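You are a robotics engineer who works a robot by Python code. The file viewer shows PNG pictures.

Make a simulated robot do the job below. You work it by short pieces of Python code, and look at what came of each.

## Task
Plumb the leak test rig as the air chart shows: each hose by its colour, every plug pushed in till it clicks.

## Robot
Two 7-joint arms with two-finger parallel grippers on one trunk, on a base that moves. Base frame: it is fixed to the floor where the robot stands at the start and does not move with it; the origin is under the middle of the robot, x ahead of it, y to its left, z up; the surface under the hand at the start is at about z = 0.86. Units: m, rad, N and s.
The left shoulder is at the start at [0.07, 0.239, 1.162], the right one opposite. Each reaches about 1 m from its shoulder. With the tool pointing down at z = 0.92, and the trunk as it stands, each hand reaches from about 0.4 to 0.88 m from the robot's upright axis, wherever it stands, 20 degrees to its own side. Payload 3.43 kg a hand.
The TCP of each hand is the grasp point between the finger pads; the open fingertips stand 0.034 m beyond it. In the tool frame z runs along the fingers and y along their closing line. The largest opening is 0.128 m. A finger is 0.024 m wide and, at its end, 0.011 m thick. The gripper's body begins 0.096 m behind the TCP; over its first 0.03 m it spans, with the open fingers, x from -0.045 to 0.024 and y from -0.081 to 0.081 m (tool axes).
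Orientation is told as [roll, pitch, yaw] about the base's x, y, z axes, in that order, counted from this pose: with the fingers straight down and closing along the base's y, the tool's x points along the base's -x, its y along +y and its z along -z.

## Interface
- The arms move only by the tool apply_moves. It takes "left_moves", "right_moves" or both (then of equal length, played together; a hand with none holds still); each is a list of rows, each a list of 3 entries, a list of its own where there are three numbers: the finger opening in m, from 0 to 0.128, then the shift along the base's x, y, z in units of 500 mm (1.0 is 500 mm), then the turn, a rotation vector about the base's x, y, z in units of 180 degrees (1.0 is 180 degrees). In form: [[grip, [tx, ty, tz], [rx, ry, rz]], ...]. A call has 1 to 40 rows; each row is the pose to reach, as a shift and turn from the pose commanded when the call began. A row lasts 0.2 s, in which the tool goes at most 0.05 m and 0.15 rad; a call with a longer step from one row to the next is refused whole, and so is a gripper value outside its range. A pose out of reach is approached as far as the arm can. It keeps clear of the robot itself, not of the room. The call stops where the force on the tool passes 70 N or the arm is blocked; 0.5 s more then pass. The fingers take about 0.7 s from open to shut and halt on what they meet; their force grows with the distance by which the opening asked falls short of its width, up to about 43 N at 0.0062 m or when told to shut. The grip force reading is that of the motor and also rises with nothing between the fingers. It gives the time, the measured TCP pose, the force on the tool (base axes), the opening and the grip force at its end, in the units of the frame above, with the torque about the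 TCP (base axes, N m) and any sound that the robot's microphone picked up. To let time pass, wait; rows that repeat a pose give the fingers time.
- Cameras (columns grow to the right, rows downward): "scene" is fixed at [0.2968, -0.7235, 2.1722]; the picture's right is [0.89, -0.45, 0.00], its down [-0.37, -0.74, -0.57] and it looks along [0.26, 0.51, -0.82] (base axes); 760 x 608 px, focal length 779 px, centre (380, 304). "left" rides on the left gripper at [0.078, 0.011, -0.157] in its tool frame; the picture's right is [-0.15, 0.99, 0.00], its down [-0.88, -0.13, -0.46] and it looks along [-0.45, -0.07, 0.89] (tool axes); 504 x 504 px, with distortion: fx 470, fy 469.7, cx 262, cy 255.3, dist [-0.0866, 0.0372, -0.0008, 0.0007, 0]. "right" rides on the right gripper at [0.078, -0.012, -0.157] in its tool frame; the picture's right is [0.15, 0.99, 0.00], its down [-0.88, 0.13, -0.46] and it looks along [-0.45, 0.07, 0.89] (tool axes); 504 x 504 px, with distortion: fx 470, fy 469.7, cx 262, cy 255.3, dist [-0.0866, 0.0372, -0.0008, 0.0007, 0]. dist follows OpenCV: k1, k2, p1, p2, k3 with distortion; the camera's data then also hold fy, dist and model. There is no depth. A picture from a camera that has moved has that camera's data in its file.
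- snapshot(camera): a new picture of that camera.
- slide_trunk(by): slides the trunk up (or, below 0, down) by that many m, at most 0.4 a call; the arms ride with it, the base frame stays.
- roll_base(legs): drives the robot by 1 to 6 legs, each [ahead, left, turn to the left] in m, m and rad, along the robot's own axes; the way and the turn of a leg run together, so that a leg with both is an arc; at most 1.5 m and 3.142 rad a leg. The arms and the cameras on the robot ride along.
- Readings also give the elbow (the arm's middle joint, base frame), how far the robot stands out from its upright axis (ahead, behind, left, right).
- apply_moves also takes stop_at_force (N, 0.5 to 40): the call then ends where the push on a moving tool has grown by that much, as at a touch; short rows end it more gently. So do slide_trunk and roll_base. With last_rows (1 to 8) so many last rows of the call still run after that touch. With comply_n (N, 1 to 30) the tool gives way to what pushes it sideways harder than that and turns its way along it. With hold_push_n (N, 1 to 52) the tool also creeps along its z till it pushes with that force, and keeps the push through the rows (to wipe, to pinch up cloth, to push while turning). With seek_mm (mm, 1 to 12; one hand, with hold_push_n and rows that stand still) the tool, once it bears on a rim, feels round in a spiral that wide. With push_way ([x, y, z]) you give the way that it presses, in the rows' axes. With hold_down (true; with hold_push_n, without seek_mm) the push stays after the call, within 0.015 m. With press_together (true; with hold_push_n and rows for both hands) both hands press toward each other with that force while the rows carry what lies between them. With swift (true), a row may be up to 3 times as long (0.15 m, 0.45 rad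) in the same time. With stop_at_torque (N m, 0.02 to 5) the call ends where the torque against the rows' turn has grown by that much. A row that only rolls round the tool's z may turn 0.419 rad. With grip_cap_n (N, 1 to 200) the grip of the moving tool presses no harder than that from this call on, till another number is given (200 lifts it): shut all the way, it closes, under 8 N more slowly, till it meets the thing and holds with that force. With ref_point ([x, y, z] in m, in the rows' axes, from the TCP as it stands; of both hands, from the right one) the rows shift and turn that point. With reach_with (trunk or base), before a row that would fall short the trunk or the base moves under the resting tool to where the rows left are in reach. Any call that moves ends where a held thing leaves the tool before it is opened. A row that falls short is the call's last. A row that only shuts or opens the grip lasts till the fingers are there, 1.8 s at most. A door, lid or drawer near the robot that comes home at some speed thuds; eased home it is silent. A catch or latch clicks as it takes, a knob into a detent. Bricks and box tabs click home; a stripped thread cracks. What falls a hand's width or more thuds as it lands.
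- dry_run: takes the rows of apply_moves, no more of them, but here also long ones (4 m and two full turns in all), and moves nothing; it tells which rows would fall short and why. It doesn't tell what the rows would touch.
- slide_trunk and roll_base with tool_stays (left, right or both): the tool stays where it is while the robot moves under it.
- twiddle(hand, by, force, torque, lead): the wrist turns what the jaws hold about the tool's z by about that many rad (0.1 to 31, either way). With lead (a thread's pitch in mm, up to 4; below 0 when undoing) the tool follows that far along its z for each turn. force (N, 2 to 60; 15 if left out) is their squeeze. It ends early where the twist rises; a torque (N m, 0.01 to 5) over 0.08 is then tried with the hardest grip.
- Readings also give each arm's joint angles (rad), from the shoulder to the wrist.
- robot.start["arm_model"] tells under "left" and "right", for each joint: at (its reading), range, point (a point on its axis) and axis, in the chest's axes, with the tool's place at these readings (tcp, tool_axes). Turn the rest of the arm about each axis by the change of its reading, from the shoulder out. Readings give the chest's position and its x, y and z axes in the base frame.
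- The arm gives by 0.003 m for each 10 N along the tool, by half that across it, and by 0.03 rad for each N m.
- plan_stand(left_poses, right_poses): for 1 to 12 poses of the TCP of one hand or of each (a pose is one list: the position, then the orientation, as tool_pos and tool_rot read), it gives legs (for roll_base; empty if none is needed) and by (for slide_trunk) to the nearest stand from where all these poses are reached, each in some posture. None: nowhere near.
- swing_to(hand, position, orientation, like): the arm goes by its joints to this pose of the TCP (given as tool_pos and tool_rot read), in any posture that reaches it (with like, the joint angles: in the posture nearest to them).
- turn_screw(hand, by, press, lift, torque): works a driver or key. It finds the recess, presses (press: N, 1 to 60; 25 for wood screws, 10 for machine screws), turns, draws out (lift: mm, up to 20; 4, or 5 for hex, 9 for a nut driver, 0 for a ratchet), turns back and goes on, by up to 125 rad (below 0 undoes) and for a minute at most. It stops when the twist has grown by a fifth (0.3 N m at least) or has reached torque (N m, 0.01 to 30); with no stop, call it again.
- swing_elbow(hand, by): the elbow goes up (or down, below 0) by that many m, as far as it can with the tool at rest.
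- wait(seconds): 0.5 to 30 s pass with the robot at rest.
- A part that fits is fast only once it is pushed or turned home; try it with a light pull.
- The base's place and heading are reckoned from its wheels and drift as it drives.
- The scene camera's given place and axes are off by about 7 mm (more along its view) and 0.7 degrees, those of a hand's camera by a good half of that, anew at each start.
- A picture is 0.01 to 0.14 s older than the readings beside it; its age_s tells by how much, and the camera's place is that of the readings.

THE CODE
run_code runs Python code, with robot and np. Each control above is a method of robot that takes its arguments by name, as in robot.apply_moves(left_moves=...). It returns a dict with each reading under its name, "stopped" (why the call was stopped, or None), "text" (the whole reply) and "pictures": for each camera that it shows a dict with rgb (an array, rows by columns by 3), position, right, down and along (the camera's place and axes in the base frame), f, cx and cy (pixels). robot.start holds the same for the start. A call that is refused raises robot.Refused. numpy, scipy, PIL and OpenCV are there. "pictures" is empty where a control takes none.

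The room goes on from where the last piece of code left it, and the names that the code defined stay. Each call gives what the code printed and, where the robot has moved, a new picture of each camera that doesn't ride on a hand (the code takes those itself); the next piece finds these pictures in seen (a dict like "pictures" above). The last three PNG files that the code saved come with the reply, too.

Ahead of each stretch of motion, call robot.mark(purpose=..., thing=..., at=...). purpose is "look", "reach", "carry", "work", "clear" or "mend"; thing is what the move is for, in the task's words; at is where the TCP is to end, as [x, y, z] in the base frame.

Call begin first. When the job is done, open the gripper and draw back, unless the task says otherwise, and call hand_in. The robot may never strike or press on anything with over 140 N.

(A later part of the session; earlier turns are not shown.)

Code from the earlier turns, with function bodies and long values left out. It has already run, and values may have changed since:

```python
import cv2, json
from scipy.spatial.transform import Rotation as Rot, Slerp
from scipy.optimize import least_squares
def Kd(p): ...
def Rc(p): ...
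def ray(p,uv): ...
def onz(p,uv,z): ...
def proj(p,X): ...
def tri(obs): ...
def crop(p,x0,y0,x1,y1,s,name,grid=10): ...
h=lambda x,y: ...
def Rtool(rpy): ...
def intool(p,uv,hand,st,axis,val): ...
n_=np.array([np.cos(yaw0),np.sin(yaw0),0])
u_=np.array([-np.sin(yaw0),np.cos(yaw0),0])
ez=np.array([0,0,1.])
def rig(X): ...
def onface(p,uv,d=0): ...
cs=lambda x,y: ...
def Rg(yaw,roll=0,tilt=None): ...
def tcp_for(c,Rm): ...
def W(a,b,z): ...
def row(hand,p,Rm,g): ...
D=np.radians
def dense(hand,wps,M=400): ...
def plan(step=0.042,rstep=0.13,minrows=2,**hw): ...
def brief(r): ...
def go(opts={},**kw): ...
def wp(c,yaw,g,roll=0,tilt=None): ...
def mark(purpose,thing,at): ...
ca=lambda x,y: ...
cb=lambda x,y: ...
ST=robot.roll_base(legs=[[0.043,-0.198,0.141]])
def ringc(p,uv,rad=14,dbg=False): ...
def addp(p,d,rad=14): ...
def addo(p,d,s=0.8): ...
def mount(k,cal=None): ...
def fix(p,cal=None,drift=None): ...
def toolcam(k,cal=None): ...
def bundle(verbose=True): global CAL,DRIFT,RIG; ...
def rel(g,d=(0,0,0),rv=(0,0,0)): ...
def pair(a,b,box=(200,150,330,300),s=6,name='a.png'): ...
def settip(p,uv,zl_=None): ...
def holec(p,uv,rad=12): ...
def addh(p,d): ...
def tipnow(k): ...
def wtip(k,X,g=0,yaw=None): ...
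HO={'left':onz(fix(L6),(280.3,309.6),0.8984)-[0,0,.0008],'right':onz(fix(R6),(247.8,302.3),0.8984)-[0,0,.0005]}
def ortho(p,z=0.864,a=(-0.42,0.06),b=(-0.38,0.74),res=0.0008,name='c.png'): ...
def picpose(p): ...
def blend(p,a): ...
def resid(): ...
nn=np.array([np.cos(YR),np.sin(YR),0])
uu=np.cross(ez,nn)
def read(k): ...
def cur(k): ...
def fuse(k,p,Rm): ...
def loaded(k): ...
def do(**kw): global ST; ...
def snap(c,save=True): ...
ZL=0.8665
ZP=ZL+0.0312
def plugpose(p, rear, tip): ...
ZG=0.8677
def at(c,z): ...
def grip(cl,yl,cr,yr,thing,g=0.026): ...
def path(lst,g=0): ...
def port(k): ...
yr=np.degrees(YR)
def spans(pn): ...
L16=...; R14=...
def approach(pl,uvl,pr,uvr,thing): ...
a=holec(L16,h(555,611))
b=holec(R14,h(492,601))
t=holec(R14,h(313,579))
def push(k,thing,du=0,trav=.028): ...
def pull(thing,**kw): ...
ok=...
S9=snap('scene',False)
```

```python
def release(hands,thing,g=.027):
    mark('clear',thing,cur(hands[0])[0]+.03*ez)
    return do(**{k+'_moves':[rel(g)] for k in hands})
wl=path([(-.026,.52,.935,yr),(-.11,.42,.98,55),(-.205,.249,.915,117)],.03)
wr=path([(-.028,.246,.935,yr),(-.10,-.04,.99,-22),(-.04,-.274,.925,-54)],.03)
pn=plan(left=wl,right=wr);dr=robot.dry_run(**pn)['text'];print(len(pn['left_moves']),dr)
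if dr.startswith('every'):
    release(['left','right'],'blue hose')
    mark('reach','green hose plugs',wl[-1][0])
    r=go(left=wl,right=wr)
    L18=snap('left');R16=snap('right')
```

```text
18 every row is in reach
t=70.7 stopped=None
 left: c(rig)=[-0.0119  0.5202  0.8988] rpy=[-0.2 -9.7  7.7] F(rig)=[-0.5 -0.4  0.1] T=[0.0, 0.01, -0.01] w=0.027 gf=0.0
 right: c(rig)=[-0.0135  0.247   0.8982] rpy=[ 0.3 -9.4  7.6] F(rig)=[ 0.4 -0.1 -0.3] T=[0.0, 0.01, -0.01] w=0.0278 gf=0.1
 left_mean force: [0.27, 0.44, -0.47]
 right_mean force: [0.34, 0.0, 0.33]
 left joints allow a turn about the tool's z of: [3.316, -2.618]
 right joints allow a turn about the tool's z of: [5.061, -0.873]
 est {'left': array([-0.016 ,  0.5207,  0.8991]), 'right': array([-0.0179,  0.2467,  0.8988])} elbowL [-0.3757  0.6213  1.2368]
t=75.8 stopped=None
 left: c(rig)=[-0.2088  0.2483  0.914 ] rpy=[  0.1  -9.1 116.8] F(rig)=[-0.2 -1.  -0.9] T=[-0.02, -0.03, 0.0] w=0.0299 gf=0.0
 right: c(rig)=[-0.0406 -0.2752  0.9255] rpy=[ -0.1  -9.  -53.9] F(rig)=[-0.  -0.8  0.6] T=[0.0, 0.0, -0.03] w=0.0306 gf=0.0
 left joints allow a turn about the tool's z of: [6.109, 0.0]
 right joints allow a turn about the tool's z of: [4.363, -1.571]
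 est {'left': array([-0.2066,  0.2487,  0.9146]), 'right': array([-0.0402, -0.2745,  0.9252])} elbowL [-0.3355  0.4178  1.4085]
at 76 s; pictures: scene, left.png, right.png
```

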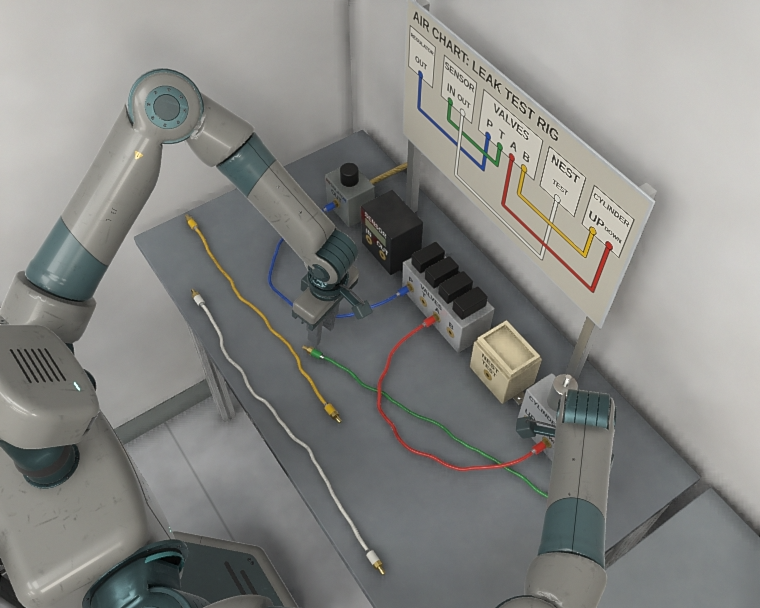

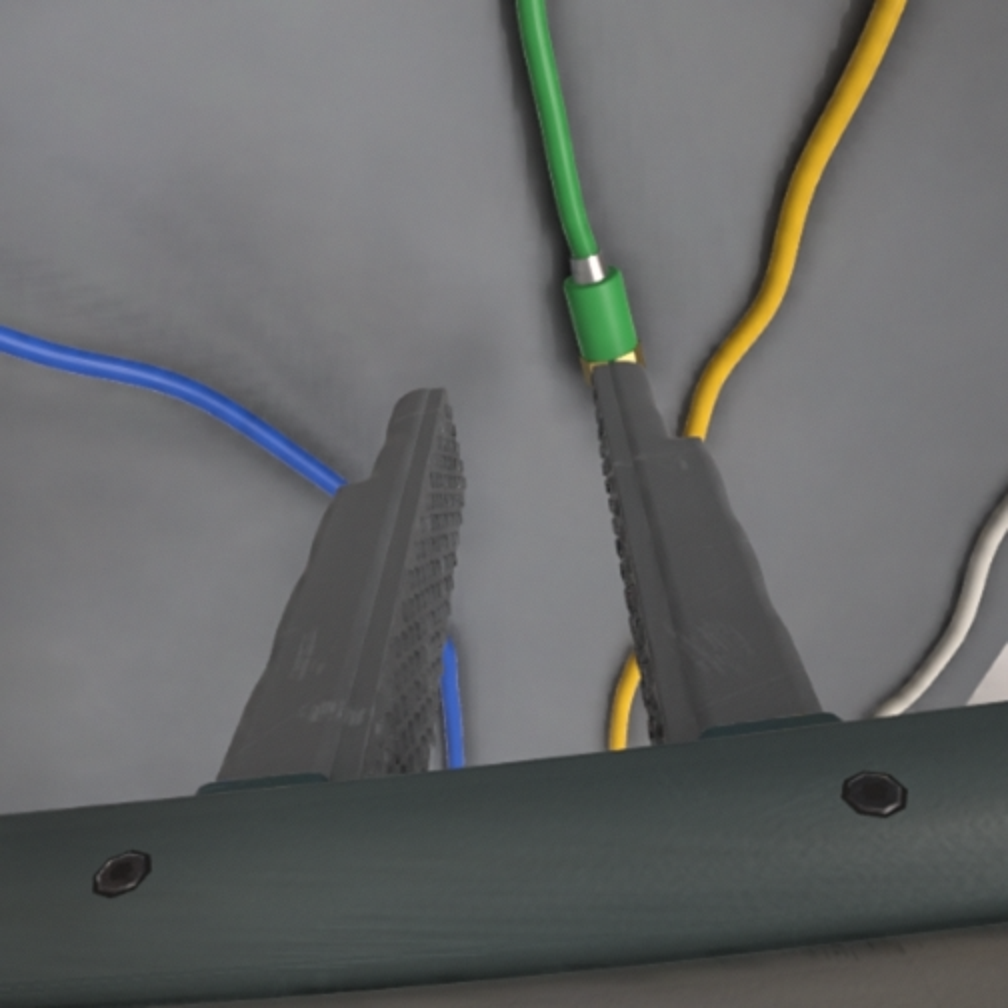

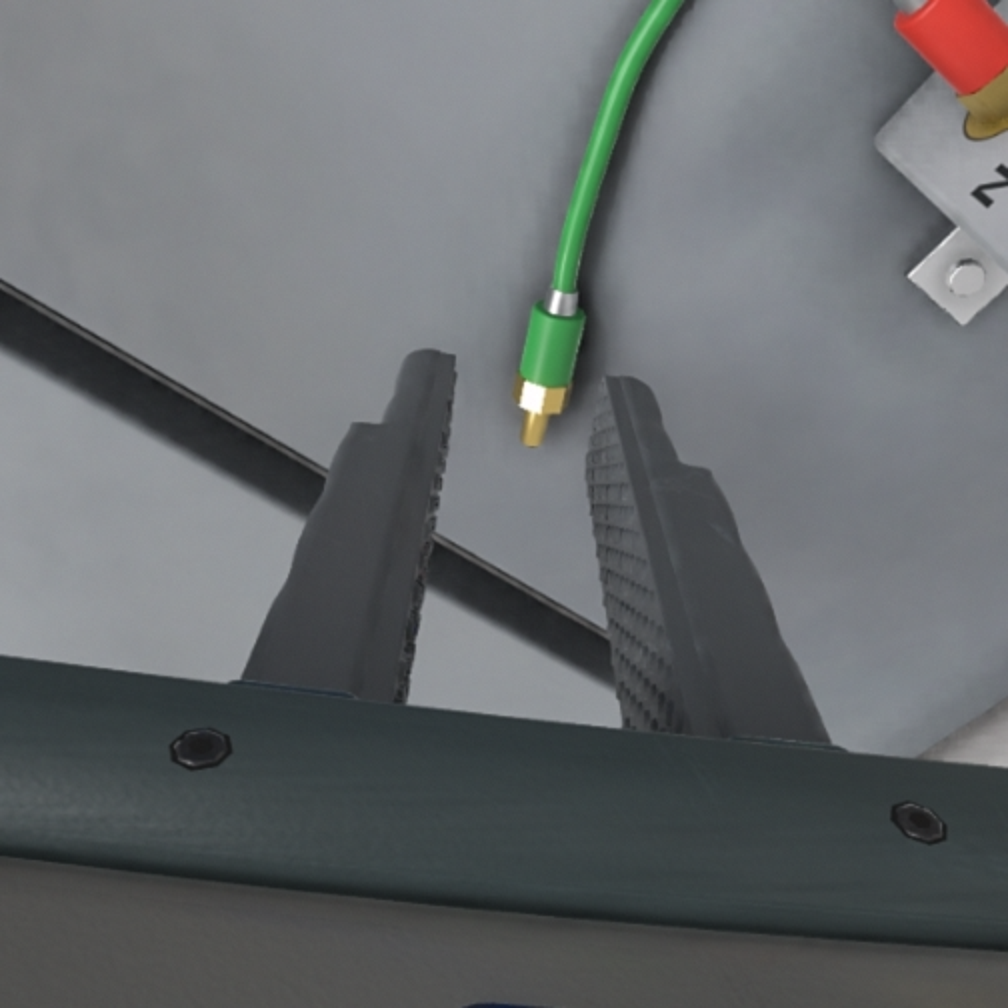

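```python
def sleeve(p):
    a=p['rgb'][60:260,200:420].astype(int);m=((a[...,1]-a[...,0]>35)&(a[...,1]-a[...,2]>25)).astype(np.uint8)
    m=cv2.morphologyEx(m,cv2.MORPH_OPEN,cv2.getStructuringElement(cv2.MORPH_ELLIPSE,(19,19)));ys,xs=np.nonzero(m)
    return onz(fix(p),(xs.mean()+200,ys.mean()+60),ZL+.003)
L19=snap('left',False)
c0=sleeve(L18);c1=sleeve(L19)
_,yGL=plugpose(L18,(586,256),(611,357));cGR,yGR=plugpose(R16,(566,291),(532,445))
mv=c1-c0;lead=mv/max(np.linalg.norm(mv),.004)*.003;c=c1+lead;yGL+=np.linalg.norm(c-c0)/.25
dirv=np.array([np.cos(yGL),np.sin(yGL),0]);back=float(np.clip((-0.235-rig(c)[0])*2.0,0,.04))
wl=[wp(at(c-back*dirv,.886),yGL,.026),wp(at(c-back*dirv,ZG+.0003),yGL,.026)]
wr=[wp(at(cGR,.886),yGR,.027),wp(at(cGR,ZG),yGR,.027)]
mark('reach','green hose plugs',wl[-1][0])
r=go(left=wl,right=wr,step=.03)
print(rig(c0),rig(c1),back,np.degrees(yGL))
L20=snap('left');R17=snap('right')
```

```text
plug c [-0.2169  0.222   0.8665] yaw 123.73858391074077 len 0.0275747345577965
plug c [-0.0283 -0.279   0.8665] yaw -56.11562908056911 len 0.04770685125322948
t=77.5 stopped=None
 left: c(rig)=[-0.2104  0.2454  0.9126] rpy=[  0.2  -9.1 118.3] F(rig)=[ 0.5 -0.2 -0.1] T=[0.01, -0.01, 0.0] w=0.0299 gf=0.1
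 right: c(rig)=[-0.0368 -0.2778  0.9161] rpy=[ -0.1  -8.9 -54.4] F(rig)=[-0.5  0.5  0. ] T=[0.02, -0.01, 0.01] w=0.0306 gf=0.1
 left hand out of reach, approached as far as the arm can: row 1 (row 1: joint 3, 7 at its end (1 is at the shoulder); short by 0.004 m and 0.017 rad)
 left joints allow a turn about the tool's z of: [6.283, 0.0]
 right joints allow a turn about the tool's z of: [4.363, -1.571]
 est {'left': array([-0.2106,  0.2453,  0.912 ]), 'right': array([-0.0367, -0.2778,  0.9155])} elbowL [-0.3395  0.4057  1.4139]
[-0.2259  0.2398  0.8695] [-0.2268  0.2397  0.8695] 0.0 124.07079991165638
at 78 s; pictures: scene, left.png, right.png
```

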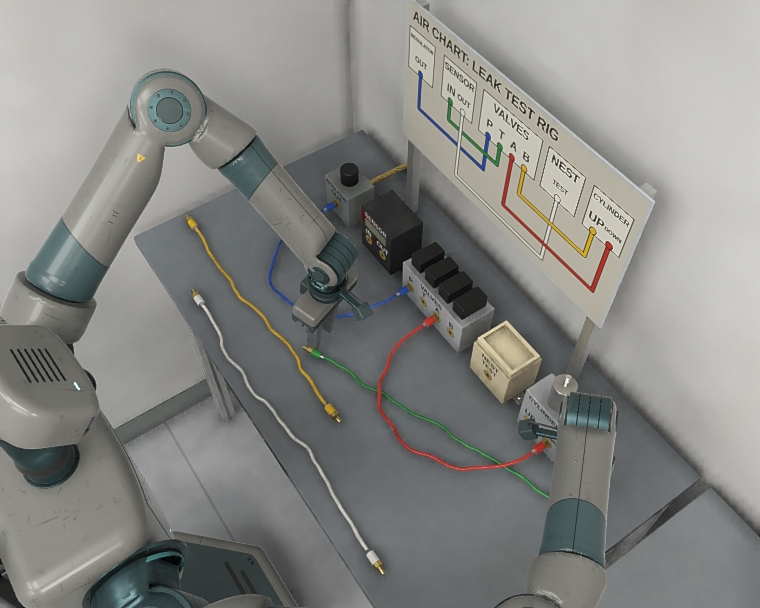

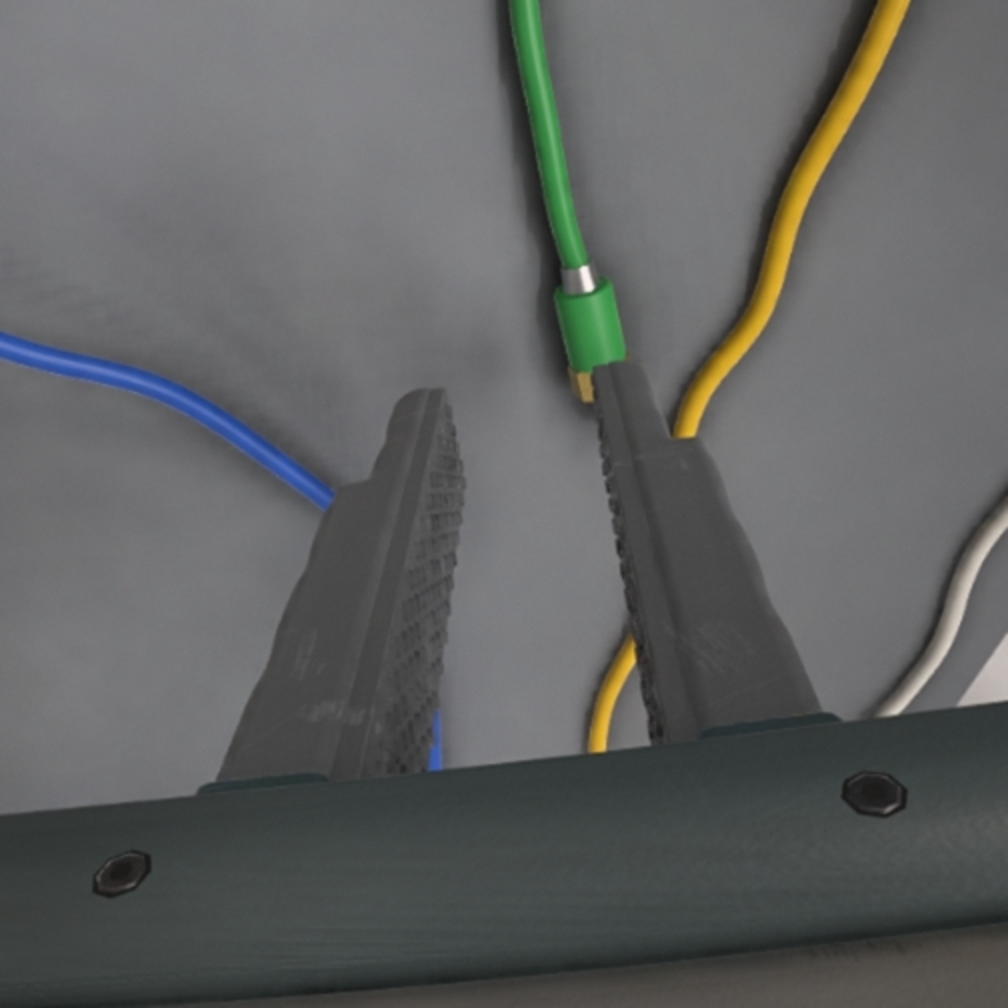

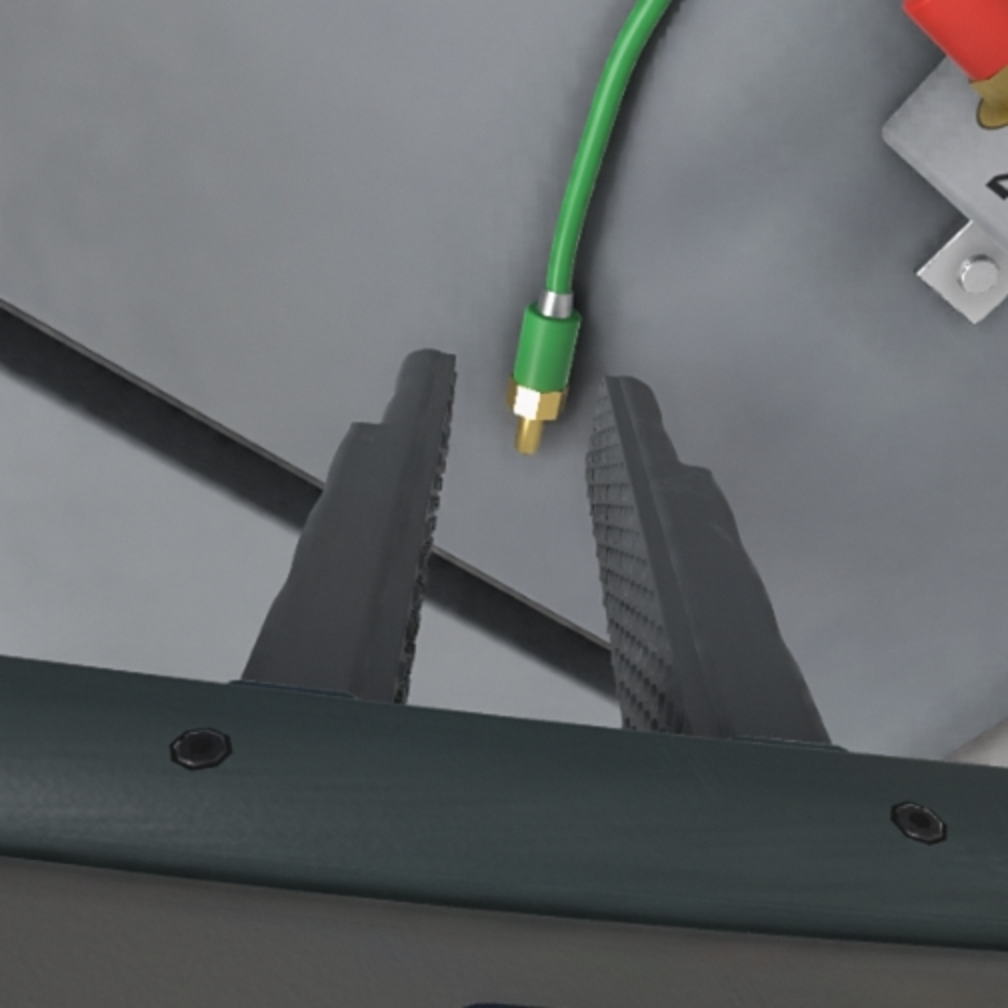

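```python
L21=snap('left',False)
c1=sleeve(L21);c=c1+np.array([-.0015,-.001,0]);y=D(113)
wl=[wp(at(c,.886),y,.027),wp(at(c,ZG+.0002),y,.027)]
wr=[wp(at(cGR,.886),yGR,.027),wp(at(cGR,ZG),yGR,.027)]
pn=plan(left=wl,right=wr,step=.03);dr=robot.dry_run(**pn)['text'];print(rig(c1),dr)
if dr.startswith('every'):
    r=do(**pn)
    L22=snap('left');R18=snap('right',False);pair(L22,R18)
```

```text
[-0.227   0.2394  0.8695] left hand would fall short: row 2, 3 (row 2: joint 3, 7 at its end (1 is at the shoulder); short by 0.013 m and 0.017 rad; another posture of the arm reaches the last pose; with reach_with the robot looks for a place from which the rows are in reach)
at 78 s; pictures: scene
```

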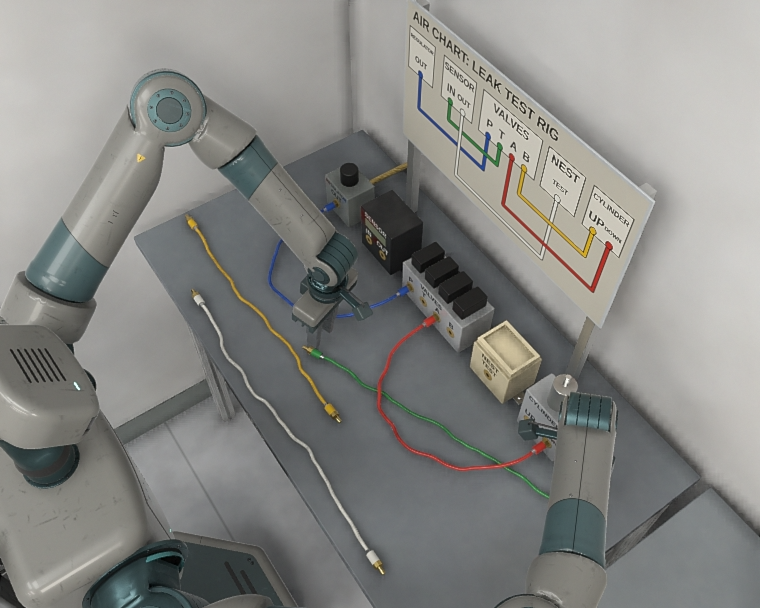

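```python
c=c1.copy()
for yd in [111,109,107,105]:
    y=D(yd);wl=[wp(at(c,.886),y,.03),wp(at(c,ZG),y,.03)]
    print(yd,robot.dry_run(**plan(left=wl,right=wr,step=.03))['text'][:130])
AM=robot.start['arm_model']
def fk(k,q):
    m=AM[k];T=np.eye(4);out=[]
    for i in range(7):
        Rm=Rot.from_rotvec(np.array(m['axis'][i])*(q[i]-m['at'][i])).as_matrix();p=np.array(m['point'][i])
        A=np.eye(4);A[:3,:3]=Rm;A[:3,3]=p-Rm@p;T=T@A;out.append(T[:3,:3]@p+T[:3,3])
    return T[:3,:3]@m['tcp']+T[:3,3],T[:3,:3]@np.array(m['tool_axes']).T,out
def ik(k,w,dz=0,dn=0,dv=0,q0=None):
    C=np.array(ST['chest axes']).T;o=np.array(ST['chest position'])+dz*ez+dn*n_+dv*u_
    p=C.T@(w[0]-o);Rm=C.T@w[1];q0=np.array(ST[k+'_joint angles'] if q0 is None else q0);rg=np.array(AM[k]['range'])+[.04,-.04]
    def f(q):
        a,b,_=fk(k,q);return np.r_[a-p,.3*Rot.from_matrix(b@Rm.T).as_rotvec(),.001*(q-q0)]
    s=least_squares(f,np.clip(q0,rg[:,0]+1e-3,rg[:,1]-1e-3),bounds=rg.T)
    return s.x,np.linalg.norm(s.fun[:6]),rig(o+C@fk(k,s.x)[2][3])
print(ST['left_joint angles'])
for dz in [0,-.05,-.1,-.15]:
    for yd in [110,116,124]: print(dz,yd,ik('left',wp(at(c,ZG),D(yd),0),dz))
```

```text
111 left hand would fall short: row 3 (row 3: joint 3, 7 at its end (1 is at the shoulder); short by 0.008 m and 0.017 rad; another po
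109 every row is in reach
107 every row is in reach
105 every row is in reach
[2.285, 0.25, -2.559, 1.97, 2.138, -0.881, 3.028]
0 110 (array([ 2.1771,  0.2606, -2.5256,  1.9739,  2.0231, -0.8722,  2.962 ]), np.float64(0.015008626367109989), array([-0.3122,  0.4079,  1.3785]))
0 116 (array([ 2.1688,  0.2678, -2.5256,  1.9282,  2.0984, -0.8964,  2.962 ]), np.float64(0.026353807728659424), array([-0.3109,  0.4109,  1.3751]))
0 124 (array([ 2.1545,  0.2801, -2.5256,  1.8662,  2.1911, -0.9307,  2.962 ]), np.float64(0.04280018369353469), array([-0.309 ,  0.416 ,  1.3693]))
-0.05 110 (array([ 2.2914,  0.2553, -2.5256,  2.0184,  2.0852, -0.8878,  2.962 ]), np.float64(0.0009862286996640567), array([-0.3389,  0.4056,  1.3684]))
-0.05 116 (array([ 2.2825,  0.2623, -2.5256,  1.9706,  2.16  , -0.9184,  2.962 ]), np.float64(0.013195600467882181), array([-0.3371,  0.4085,  1.365 ]))
-0.05 124 (array([ 2.2672,  0.2743, -2.5256,  1.9054,  2.2507, -0.9611,  2.962 ]), np.float64(0.031089917101373415), array([-0.3341,  0.4136,  1.3591]))
-0.1 110 (array([ 2.374 ,  0.2841, -2.4864,  2.0061,  2.1715, -0.9751,  2.8963]), np.float64(1.0445656374168684e-06), array([-0.3634,  0.4166,  1.3438]))
-0.1 116 (array([ 2.3812,  0.2704, -2.5079,  1.9935,  2.2117, -0.9649,  2.962 ]), np.float64(6.525173575389867e-07), array([-0.3643,  0.4114,  1.3465]))
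-0.1 124 (array([ 2.376 ,  0.267 , -2.5256,  1.9317,  2.3097, -0.995 ,  2.962 ]), np.float64(0.016953898066322796), array([-0.3625,  0.4104,  1.3449]))
-0.15 110 (array([ 2.4429,  0.3151, -2.4389,  1.9733,  2.2454, -1.081 ,  2.8374]), np.float64(1.847053127840918e-06), array([-0.3862,  0.4282,  1.3127]))
-0.15 116 (array([ 2.4459,  0.3066, -2.4538,  1.9608,  2.2749, -1.0788,  2.9126]), np.float64(1.6317118037549208e-06), array([-0.3863,  0.4251,  1.314 ]))
-0.15 124 (array([ 2.4785,  0.2596, -2.5256,  1.9431,  2.3667, -1.035 ,  2.962 ]), np.float64(0.0008110912892565637), array([-0.3926,  0.4073,  1.3256]))
at 78 s; pictures: scene
```

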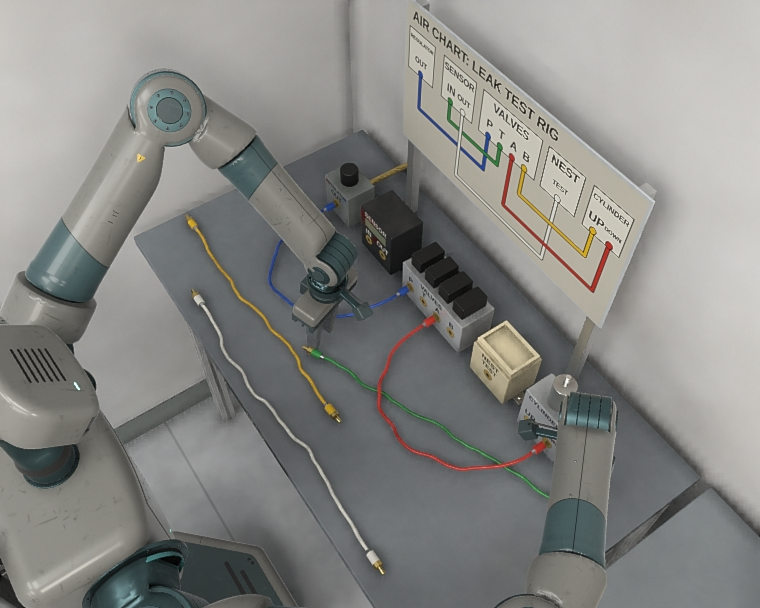

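```python
L21=snap('left',False);c=sleeve(L21);print(rig(c))
y=D(108.5);wl=[wp(at(c,.886),y,.03),wp(at(c,ZG),y,.03)]
mark('reach','green hose plugs',wl[-1][0])
r=go(left=wl,right=wr,step=.025)
L22=snap('left',False);R18=snap('right',False);pair(L22,R18)
```

```text
[-0.227   0.2395  0.8695]
t=79.0 stopped=None
 left: c(rig)=[-0.2272  0.2384  0.8686] rpy=[  0.3  -9.2 108.3] F(rig)=[ 0.1 -0.5 -0.3] T=[0.01, 0.04, 0.0] w=0.0299 gf=0.1
 right: c(rig)=[-0.029  -0.2786  0.8681] rpy=[ -0.1  -8.9 -56. ] F(rig)=[0.3 0.8 0.3] T=[-0.06, 0.02, 0.0] w=0.0265 gf=0.0
 left joints allow a turn about the tool's z of: [6.109, 0.0]
 right joints allow a turn about the tool's z of: [4.189, -1.571]
 est {'left': array([-0.2271,  0.2391,  0.868 ]), 'right': array([-0.0286, -0.2788,  0.8678])} elbowL [-0.3183  0.3946  1.3903]
at 79 s; pictures: scene, a.png
```

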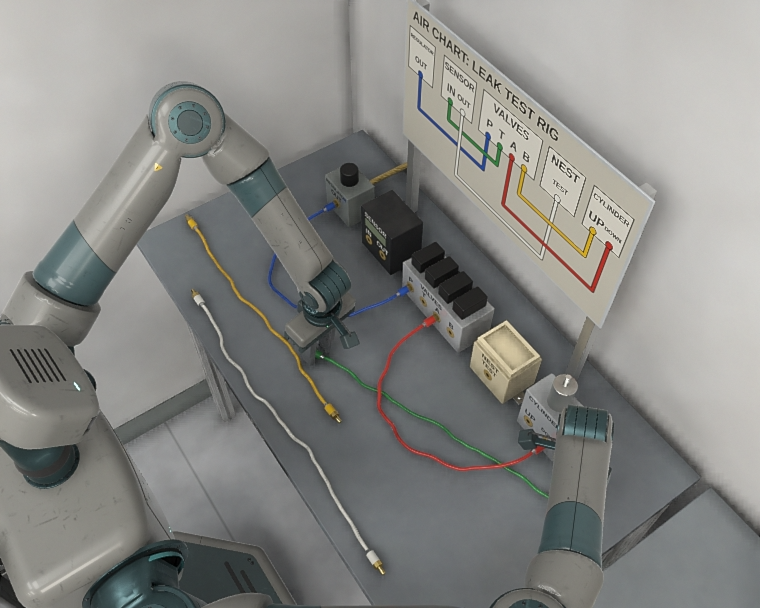

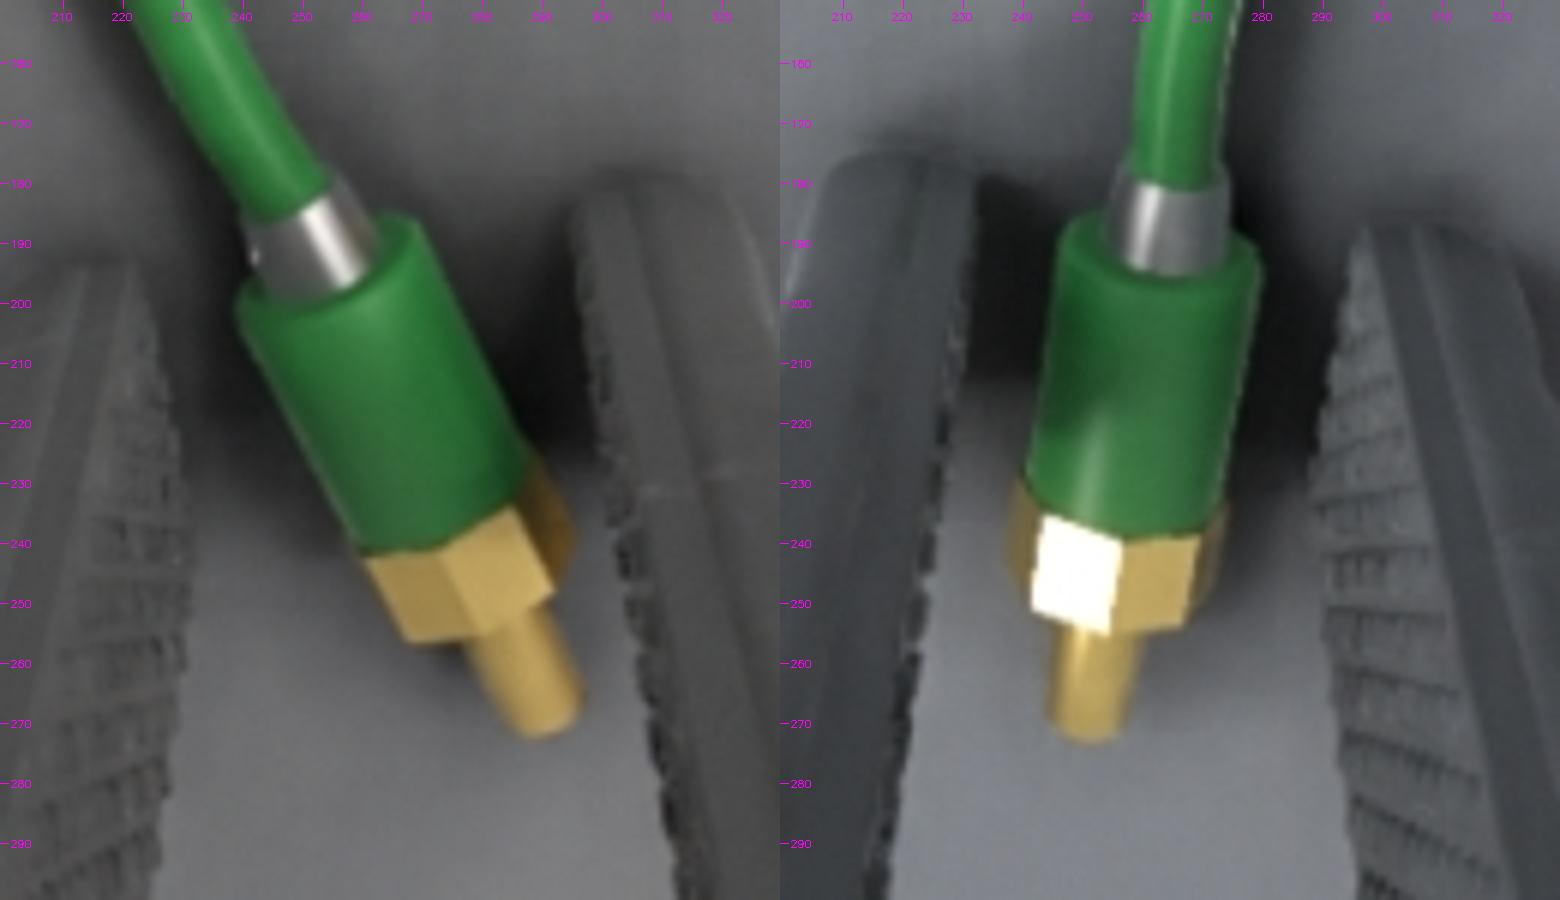

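```python
r=do(left_moves=[rel(0)],right_moves=[rel(0)])
L23=snap('left',False);R19=snap('right',False);pair(L23,R19)
S10=snap('scene',False);crop(S10,260,230,400,390,7,'b.png',20)
```

```text
t=80.1 stopped=None
 left: c(rig)=[-0.2266  0.2379  0.868 ] rpy=[  0.6  -8.9 108.3] F(rig)=[ 0.  -0.7  0.4] T=[0.0, 0.0, 0.02] w=0.0146 gf=43.2
 right: c(rig)=[-0.0285 -0.2788  0.8676] rpy=[ -0.1  -8.9 -56. ] F(rig)=[-0.1  0.9  0.4] T=[0.01, -0.03, -0.02] w=0.0142 gf=43.0
 left_mean force: [0.09, -0.24, 0.19]
 right_mean force: [-0.09, 0.11, 0.15]
 left joints allow a turn about the tool's z of: [6.109, 0.0]
 right joints allow a turn about the tool's z of: [4.189, -1.571]
 est {'left': array([-0.2271,  0.2393,  0.8681]), 'right': array([-0.0285, -0.2781,  0.8678])} elbowL [-0.3166  0.3953  1.3898]
at 80 s; pictures: scene, a.png, b.png
```

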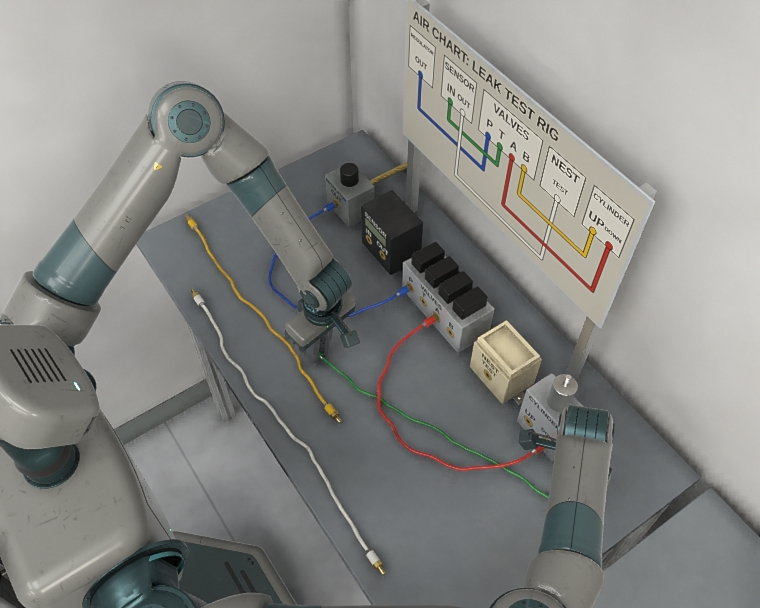

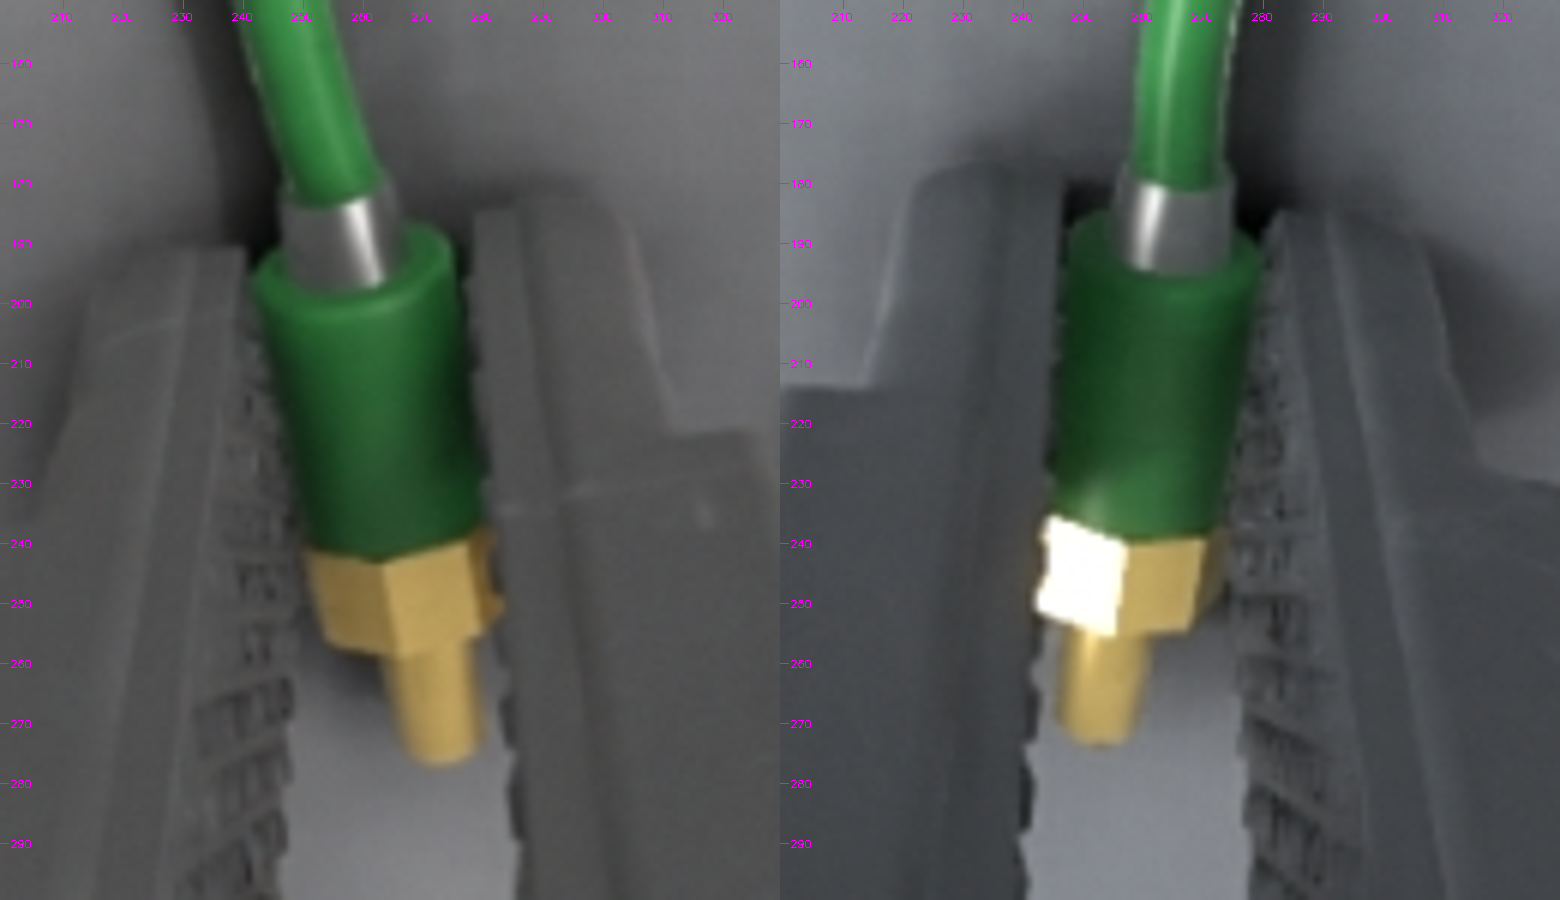

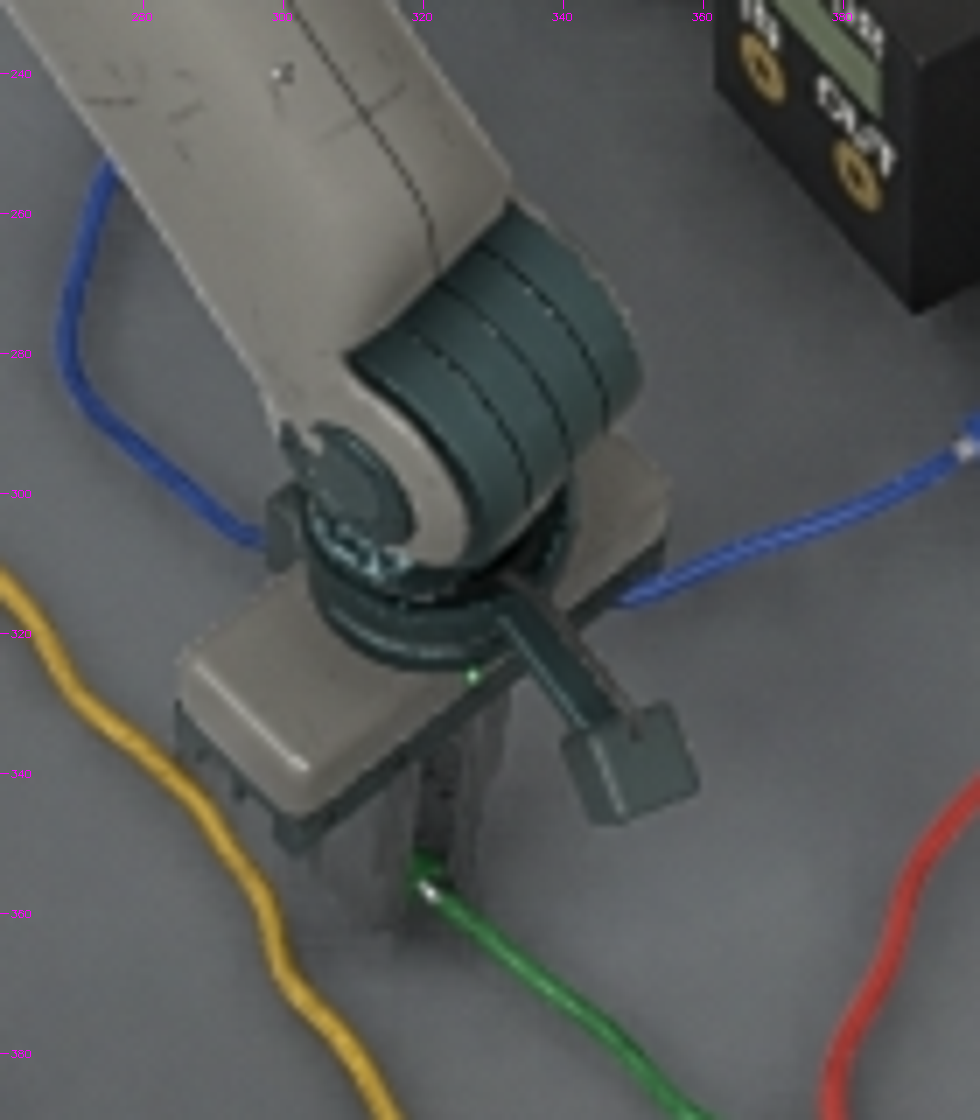

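```python
settip(L23,(273.2,276.8),ZL);settip(R19,(252,273.3),ZL)
PORT={'IN':W(.0037,.3948,ZP),'OUT':W(.0033,.345,ZP),'T':W(.0033,.202,ZP),'B':W(.003,.1138,ZP),'TEST':W(.0027,-.0003,ZP),'UP':W(.002,-.1148,ZP)}
wl=path([(-.228,.243,.885,104),(-.235,.255,.915,101),(-.26,.275,.97,96),(-.19,.37,1.09,60),(-.075,.40,1.07,12),(-.047,.395,.96,yr)])+[wtip('left',PORT['IN']-.016*nn)]
wr=path([(-.06,-.28,.88,-62),(-.165,-.288,.91,-74),(-.275,-.268,.97,-82),(-.21,-.02,1.09,-44),(-.075,.19,1.07,3),(-.047,.202,.96,yr)])+[wtip('right',PORT['T']-.016*nn)]
pn=plan(left=wl,right=wr,step=.034);print(len(pn['left_moves']));dr=robot.dry_run(**pn)['text'];print(dr)
print(spans(pn))
# width of the gripper's body, from the scene picture
cb=lambda x,y:np.array([260+x/7-.5,230+y/7-.5]);p0,Rt=cur('left')
for uv,xx in [((300,855),.024),((665,565),.024),((178,730),-.045),((315,775),.022),((667,510),.022)]:
    o,v=ray(fix(S10),cb(*uv));o=Rt.T@(o-p0);v=Rt.T@v;print(o+v*(xx-o[0])/v[0])
```

```text
left tip in tool [-0.0317 -0.0004  0.0356]
right tip in tool [-0.0327  0.0001  0.0352]
31
every row is in reach
[0.5518 0.5484 0.5481 0.5487 0.5473 0.544  0.5416 0.5407 0.5438 0.5349 0.5204 0.5038 0.4859 0.4669 0.4469 0.4257 0.4032 0.3792 0.3547 0.3302 0.3058 0.2814
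 0.2572 0.2333 0.2106 0.2011 0.1965 0.1937 0.1929 0.193  0.1933]
[ 0.024   0.0598 -0.0965]
[ 0.024  -0.0686 -0.0928]
[-0.045   0.0389 -0.0354]
[ 0.022   0.0542 -0.1318]
[ 0.022  -0.0679 -0.1209]
at 80 s; pictures: scene
```

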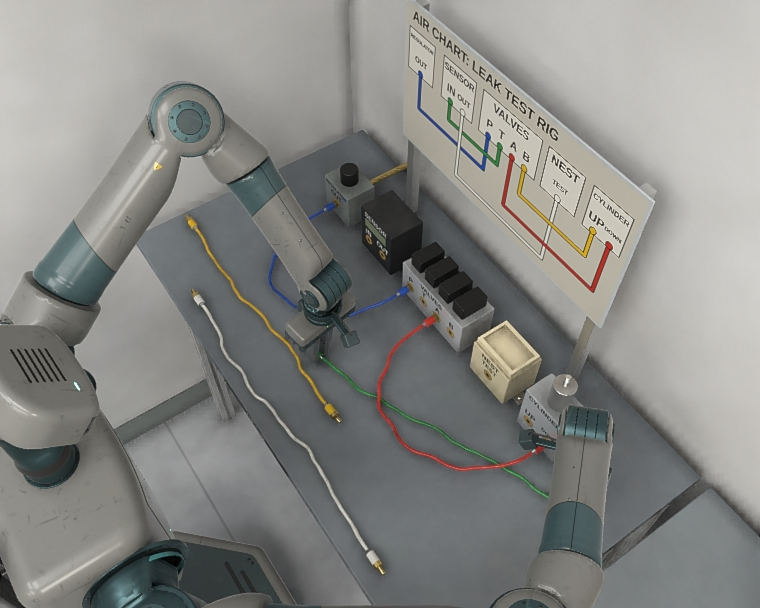

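```python
mark('carry','green hose',wl[-1][0])
r=do(**pn)
L24=snap('left');R20=snap('right');S11=snap('scene',False);ortho(S11);
```

```text
t=87.7 stopped=None
 left: c(rig)=[-0.0427  0.393   0.8999] rpy=[-0.1 -9.2  7.7] F(rig)=[-0.3 -0.4  0.9] T=[-0.02, 0.0, -0.04] w=0.0147 gf=43.1
 right: c(rig)=[-0.0454  0.203   0.8982] rpy=[ 0.  -9.3  7.7] F(rig)=[-0.3  0.6 -0.4] T=[0.0, -0.05, -0.02] w=0.0142 gf=43.4
 left joints allow a turn about the tool's z of: [3.665, -2.269]
 right joints allow a turn about the tool's z of: [4.887, -1.047]
 est {'left': array([-0.0438,  0.3944,  0.8995]), 'right': array([-0.0458,  0.2025,  0.8985])} elbowL [-0.3519  0.5877  1.2563]
at 88 s; pictures: scene, left.png, right.png, c.png
```

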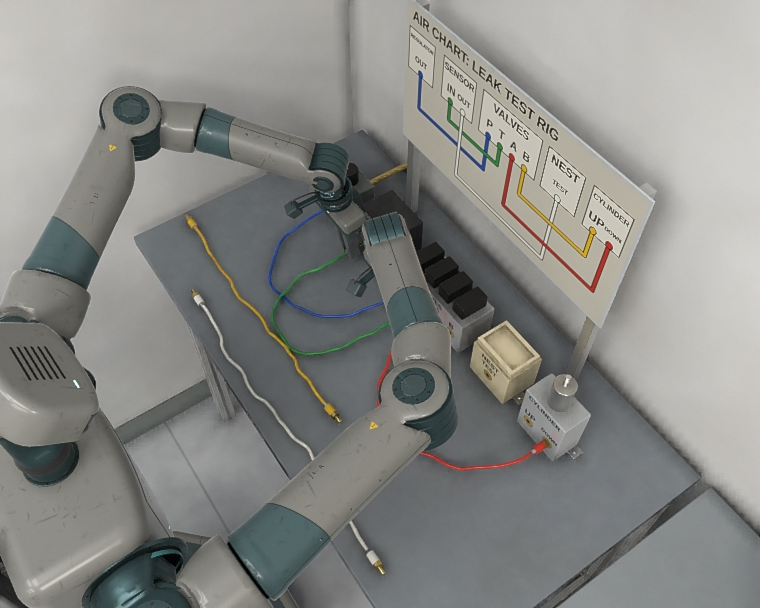

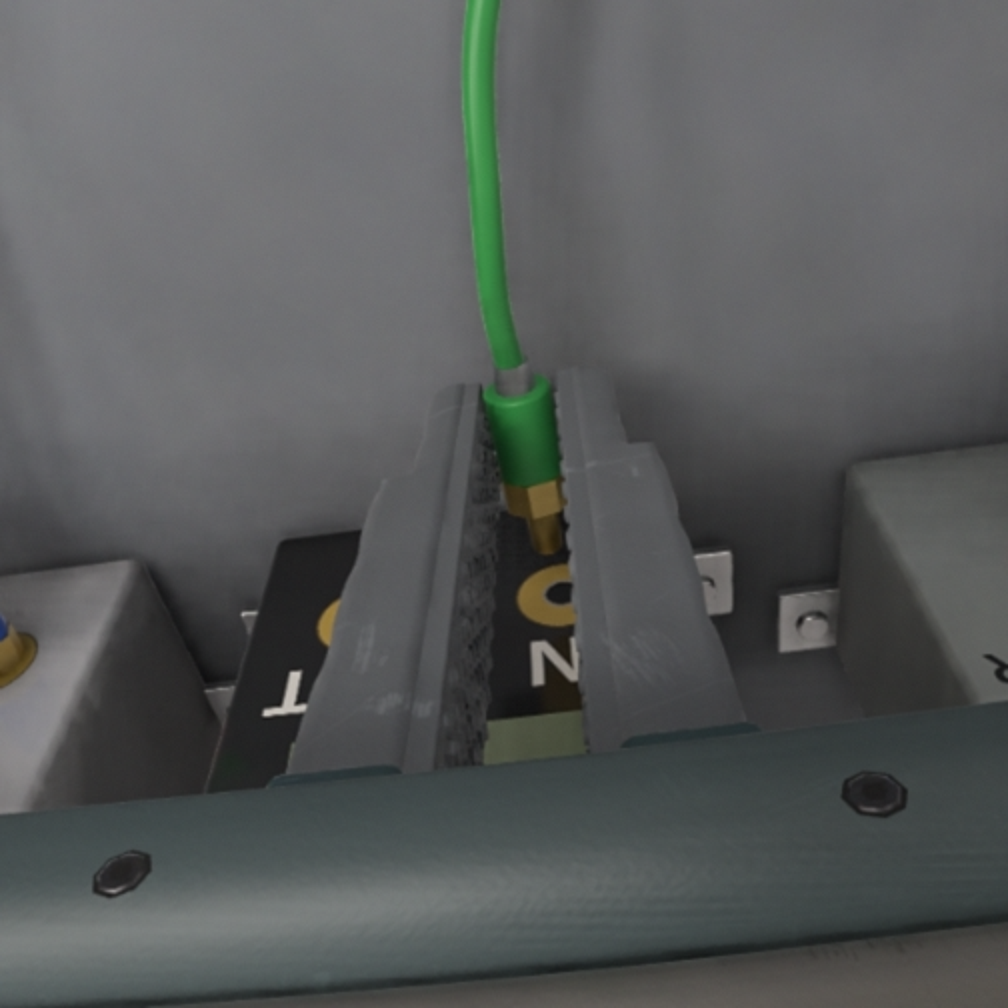

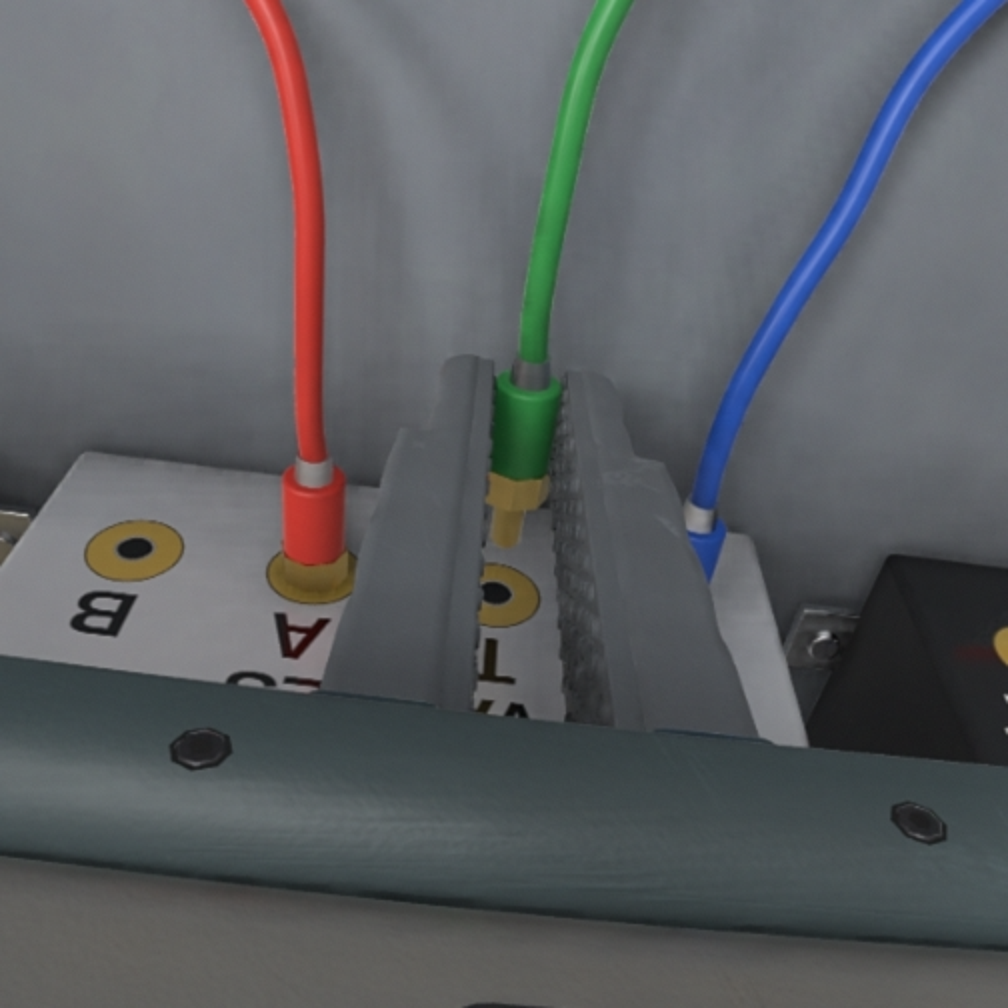

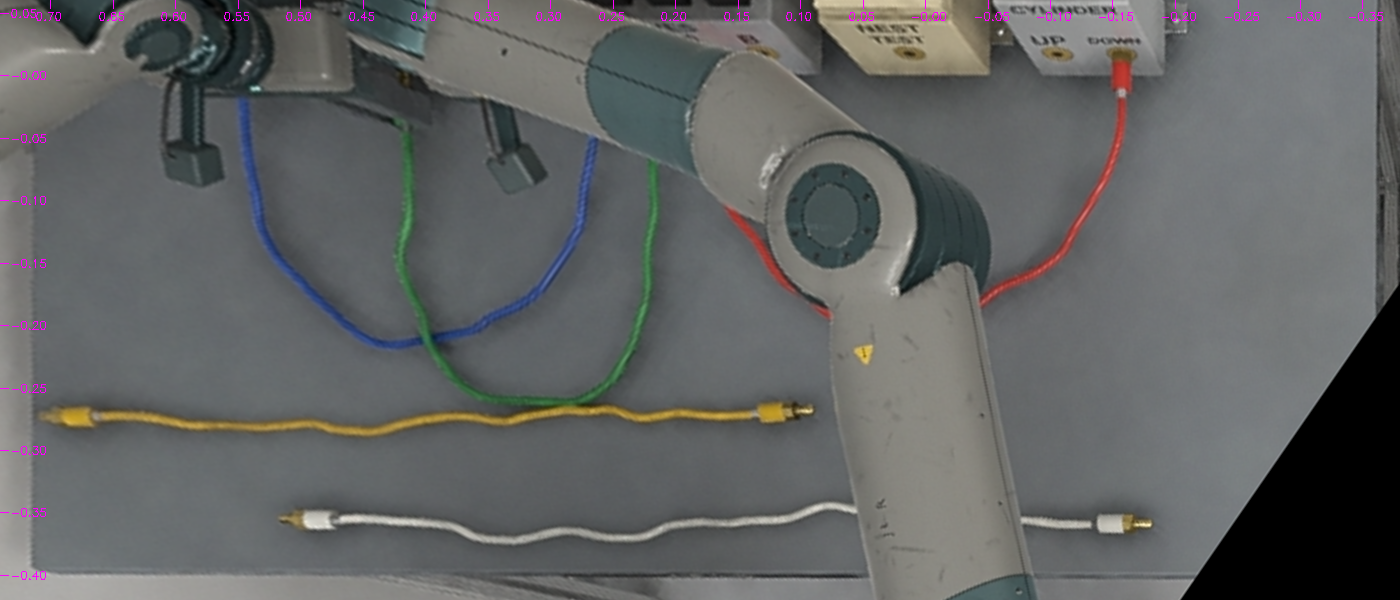

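```python
a=holec(L24,h(561,594));b=holec(R20,h(495,593));print('B',rig(onz(fix(R20),holec(R20,h(134,548)),ZP)))
L25,R21=approach(L24,a,R20,b,'green hose')
```

```text
hole [280.89 296.03] [ 0.64 -0.72] [12.9 19.6] 46
hole [246.83 296.1 ] [-0.42 -0.15] [12.9 19.3] 52
hole [ 66.96 273.74] [ 0.21 -0.01] [12.5 21. ] 64
B [0.0029 0.114  0.8977]
left hole [0.0036 0.3953 0.8977] tip [-0.0112  0.3935  0.8985]
right hole [0.003  0.2019 0.8977] tip [-0.0128  0.2025  0.8972]
t=88.8 stopped=None
 left: c(rig)=[-0.032   0.3959  0.8997] rpy=[ 0.  -9.   7.8] F(rig)=[ 0.7  0.3 -0.4] T=[-0.01, 0.05, -0.01] w=0.0147 gf=42.9
 right: c(rig)=[-0.0362  0.201   0.8981] rpy=[-0.1 -9.2  7.7] F(rig)=[-0.2  0.1  0. ] T=[-0.04, 0.04, -0.05] w=0.0142 gf=43.5
 left joints allow a turn about the tool's z of: [3.665, -2.269]
 right joints allow a turn about the tool's z of: [5.061, -0.873]
 est {'left': array([-0.0326,  0.3959,  0.8994]), 'right': array([-0.0348,  0.2017,  0.8985])} elbowL [-0.3462  0.5809  1.2505]
expect hole at [[273.9056 280.038 ]]
expect hole at [[251.6757 278.7954]]
at 89 s; pictures: scene, a.png
```

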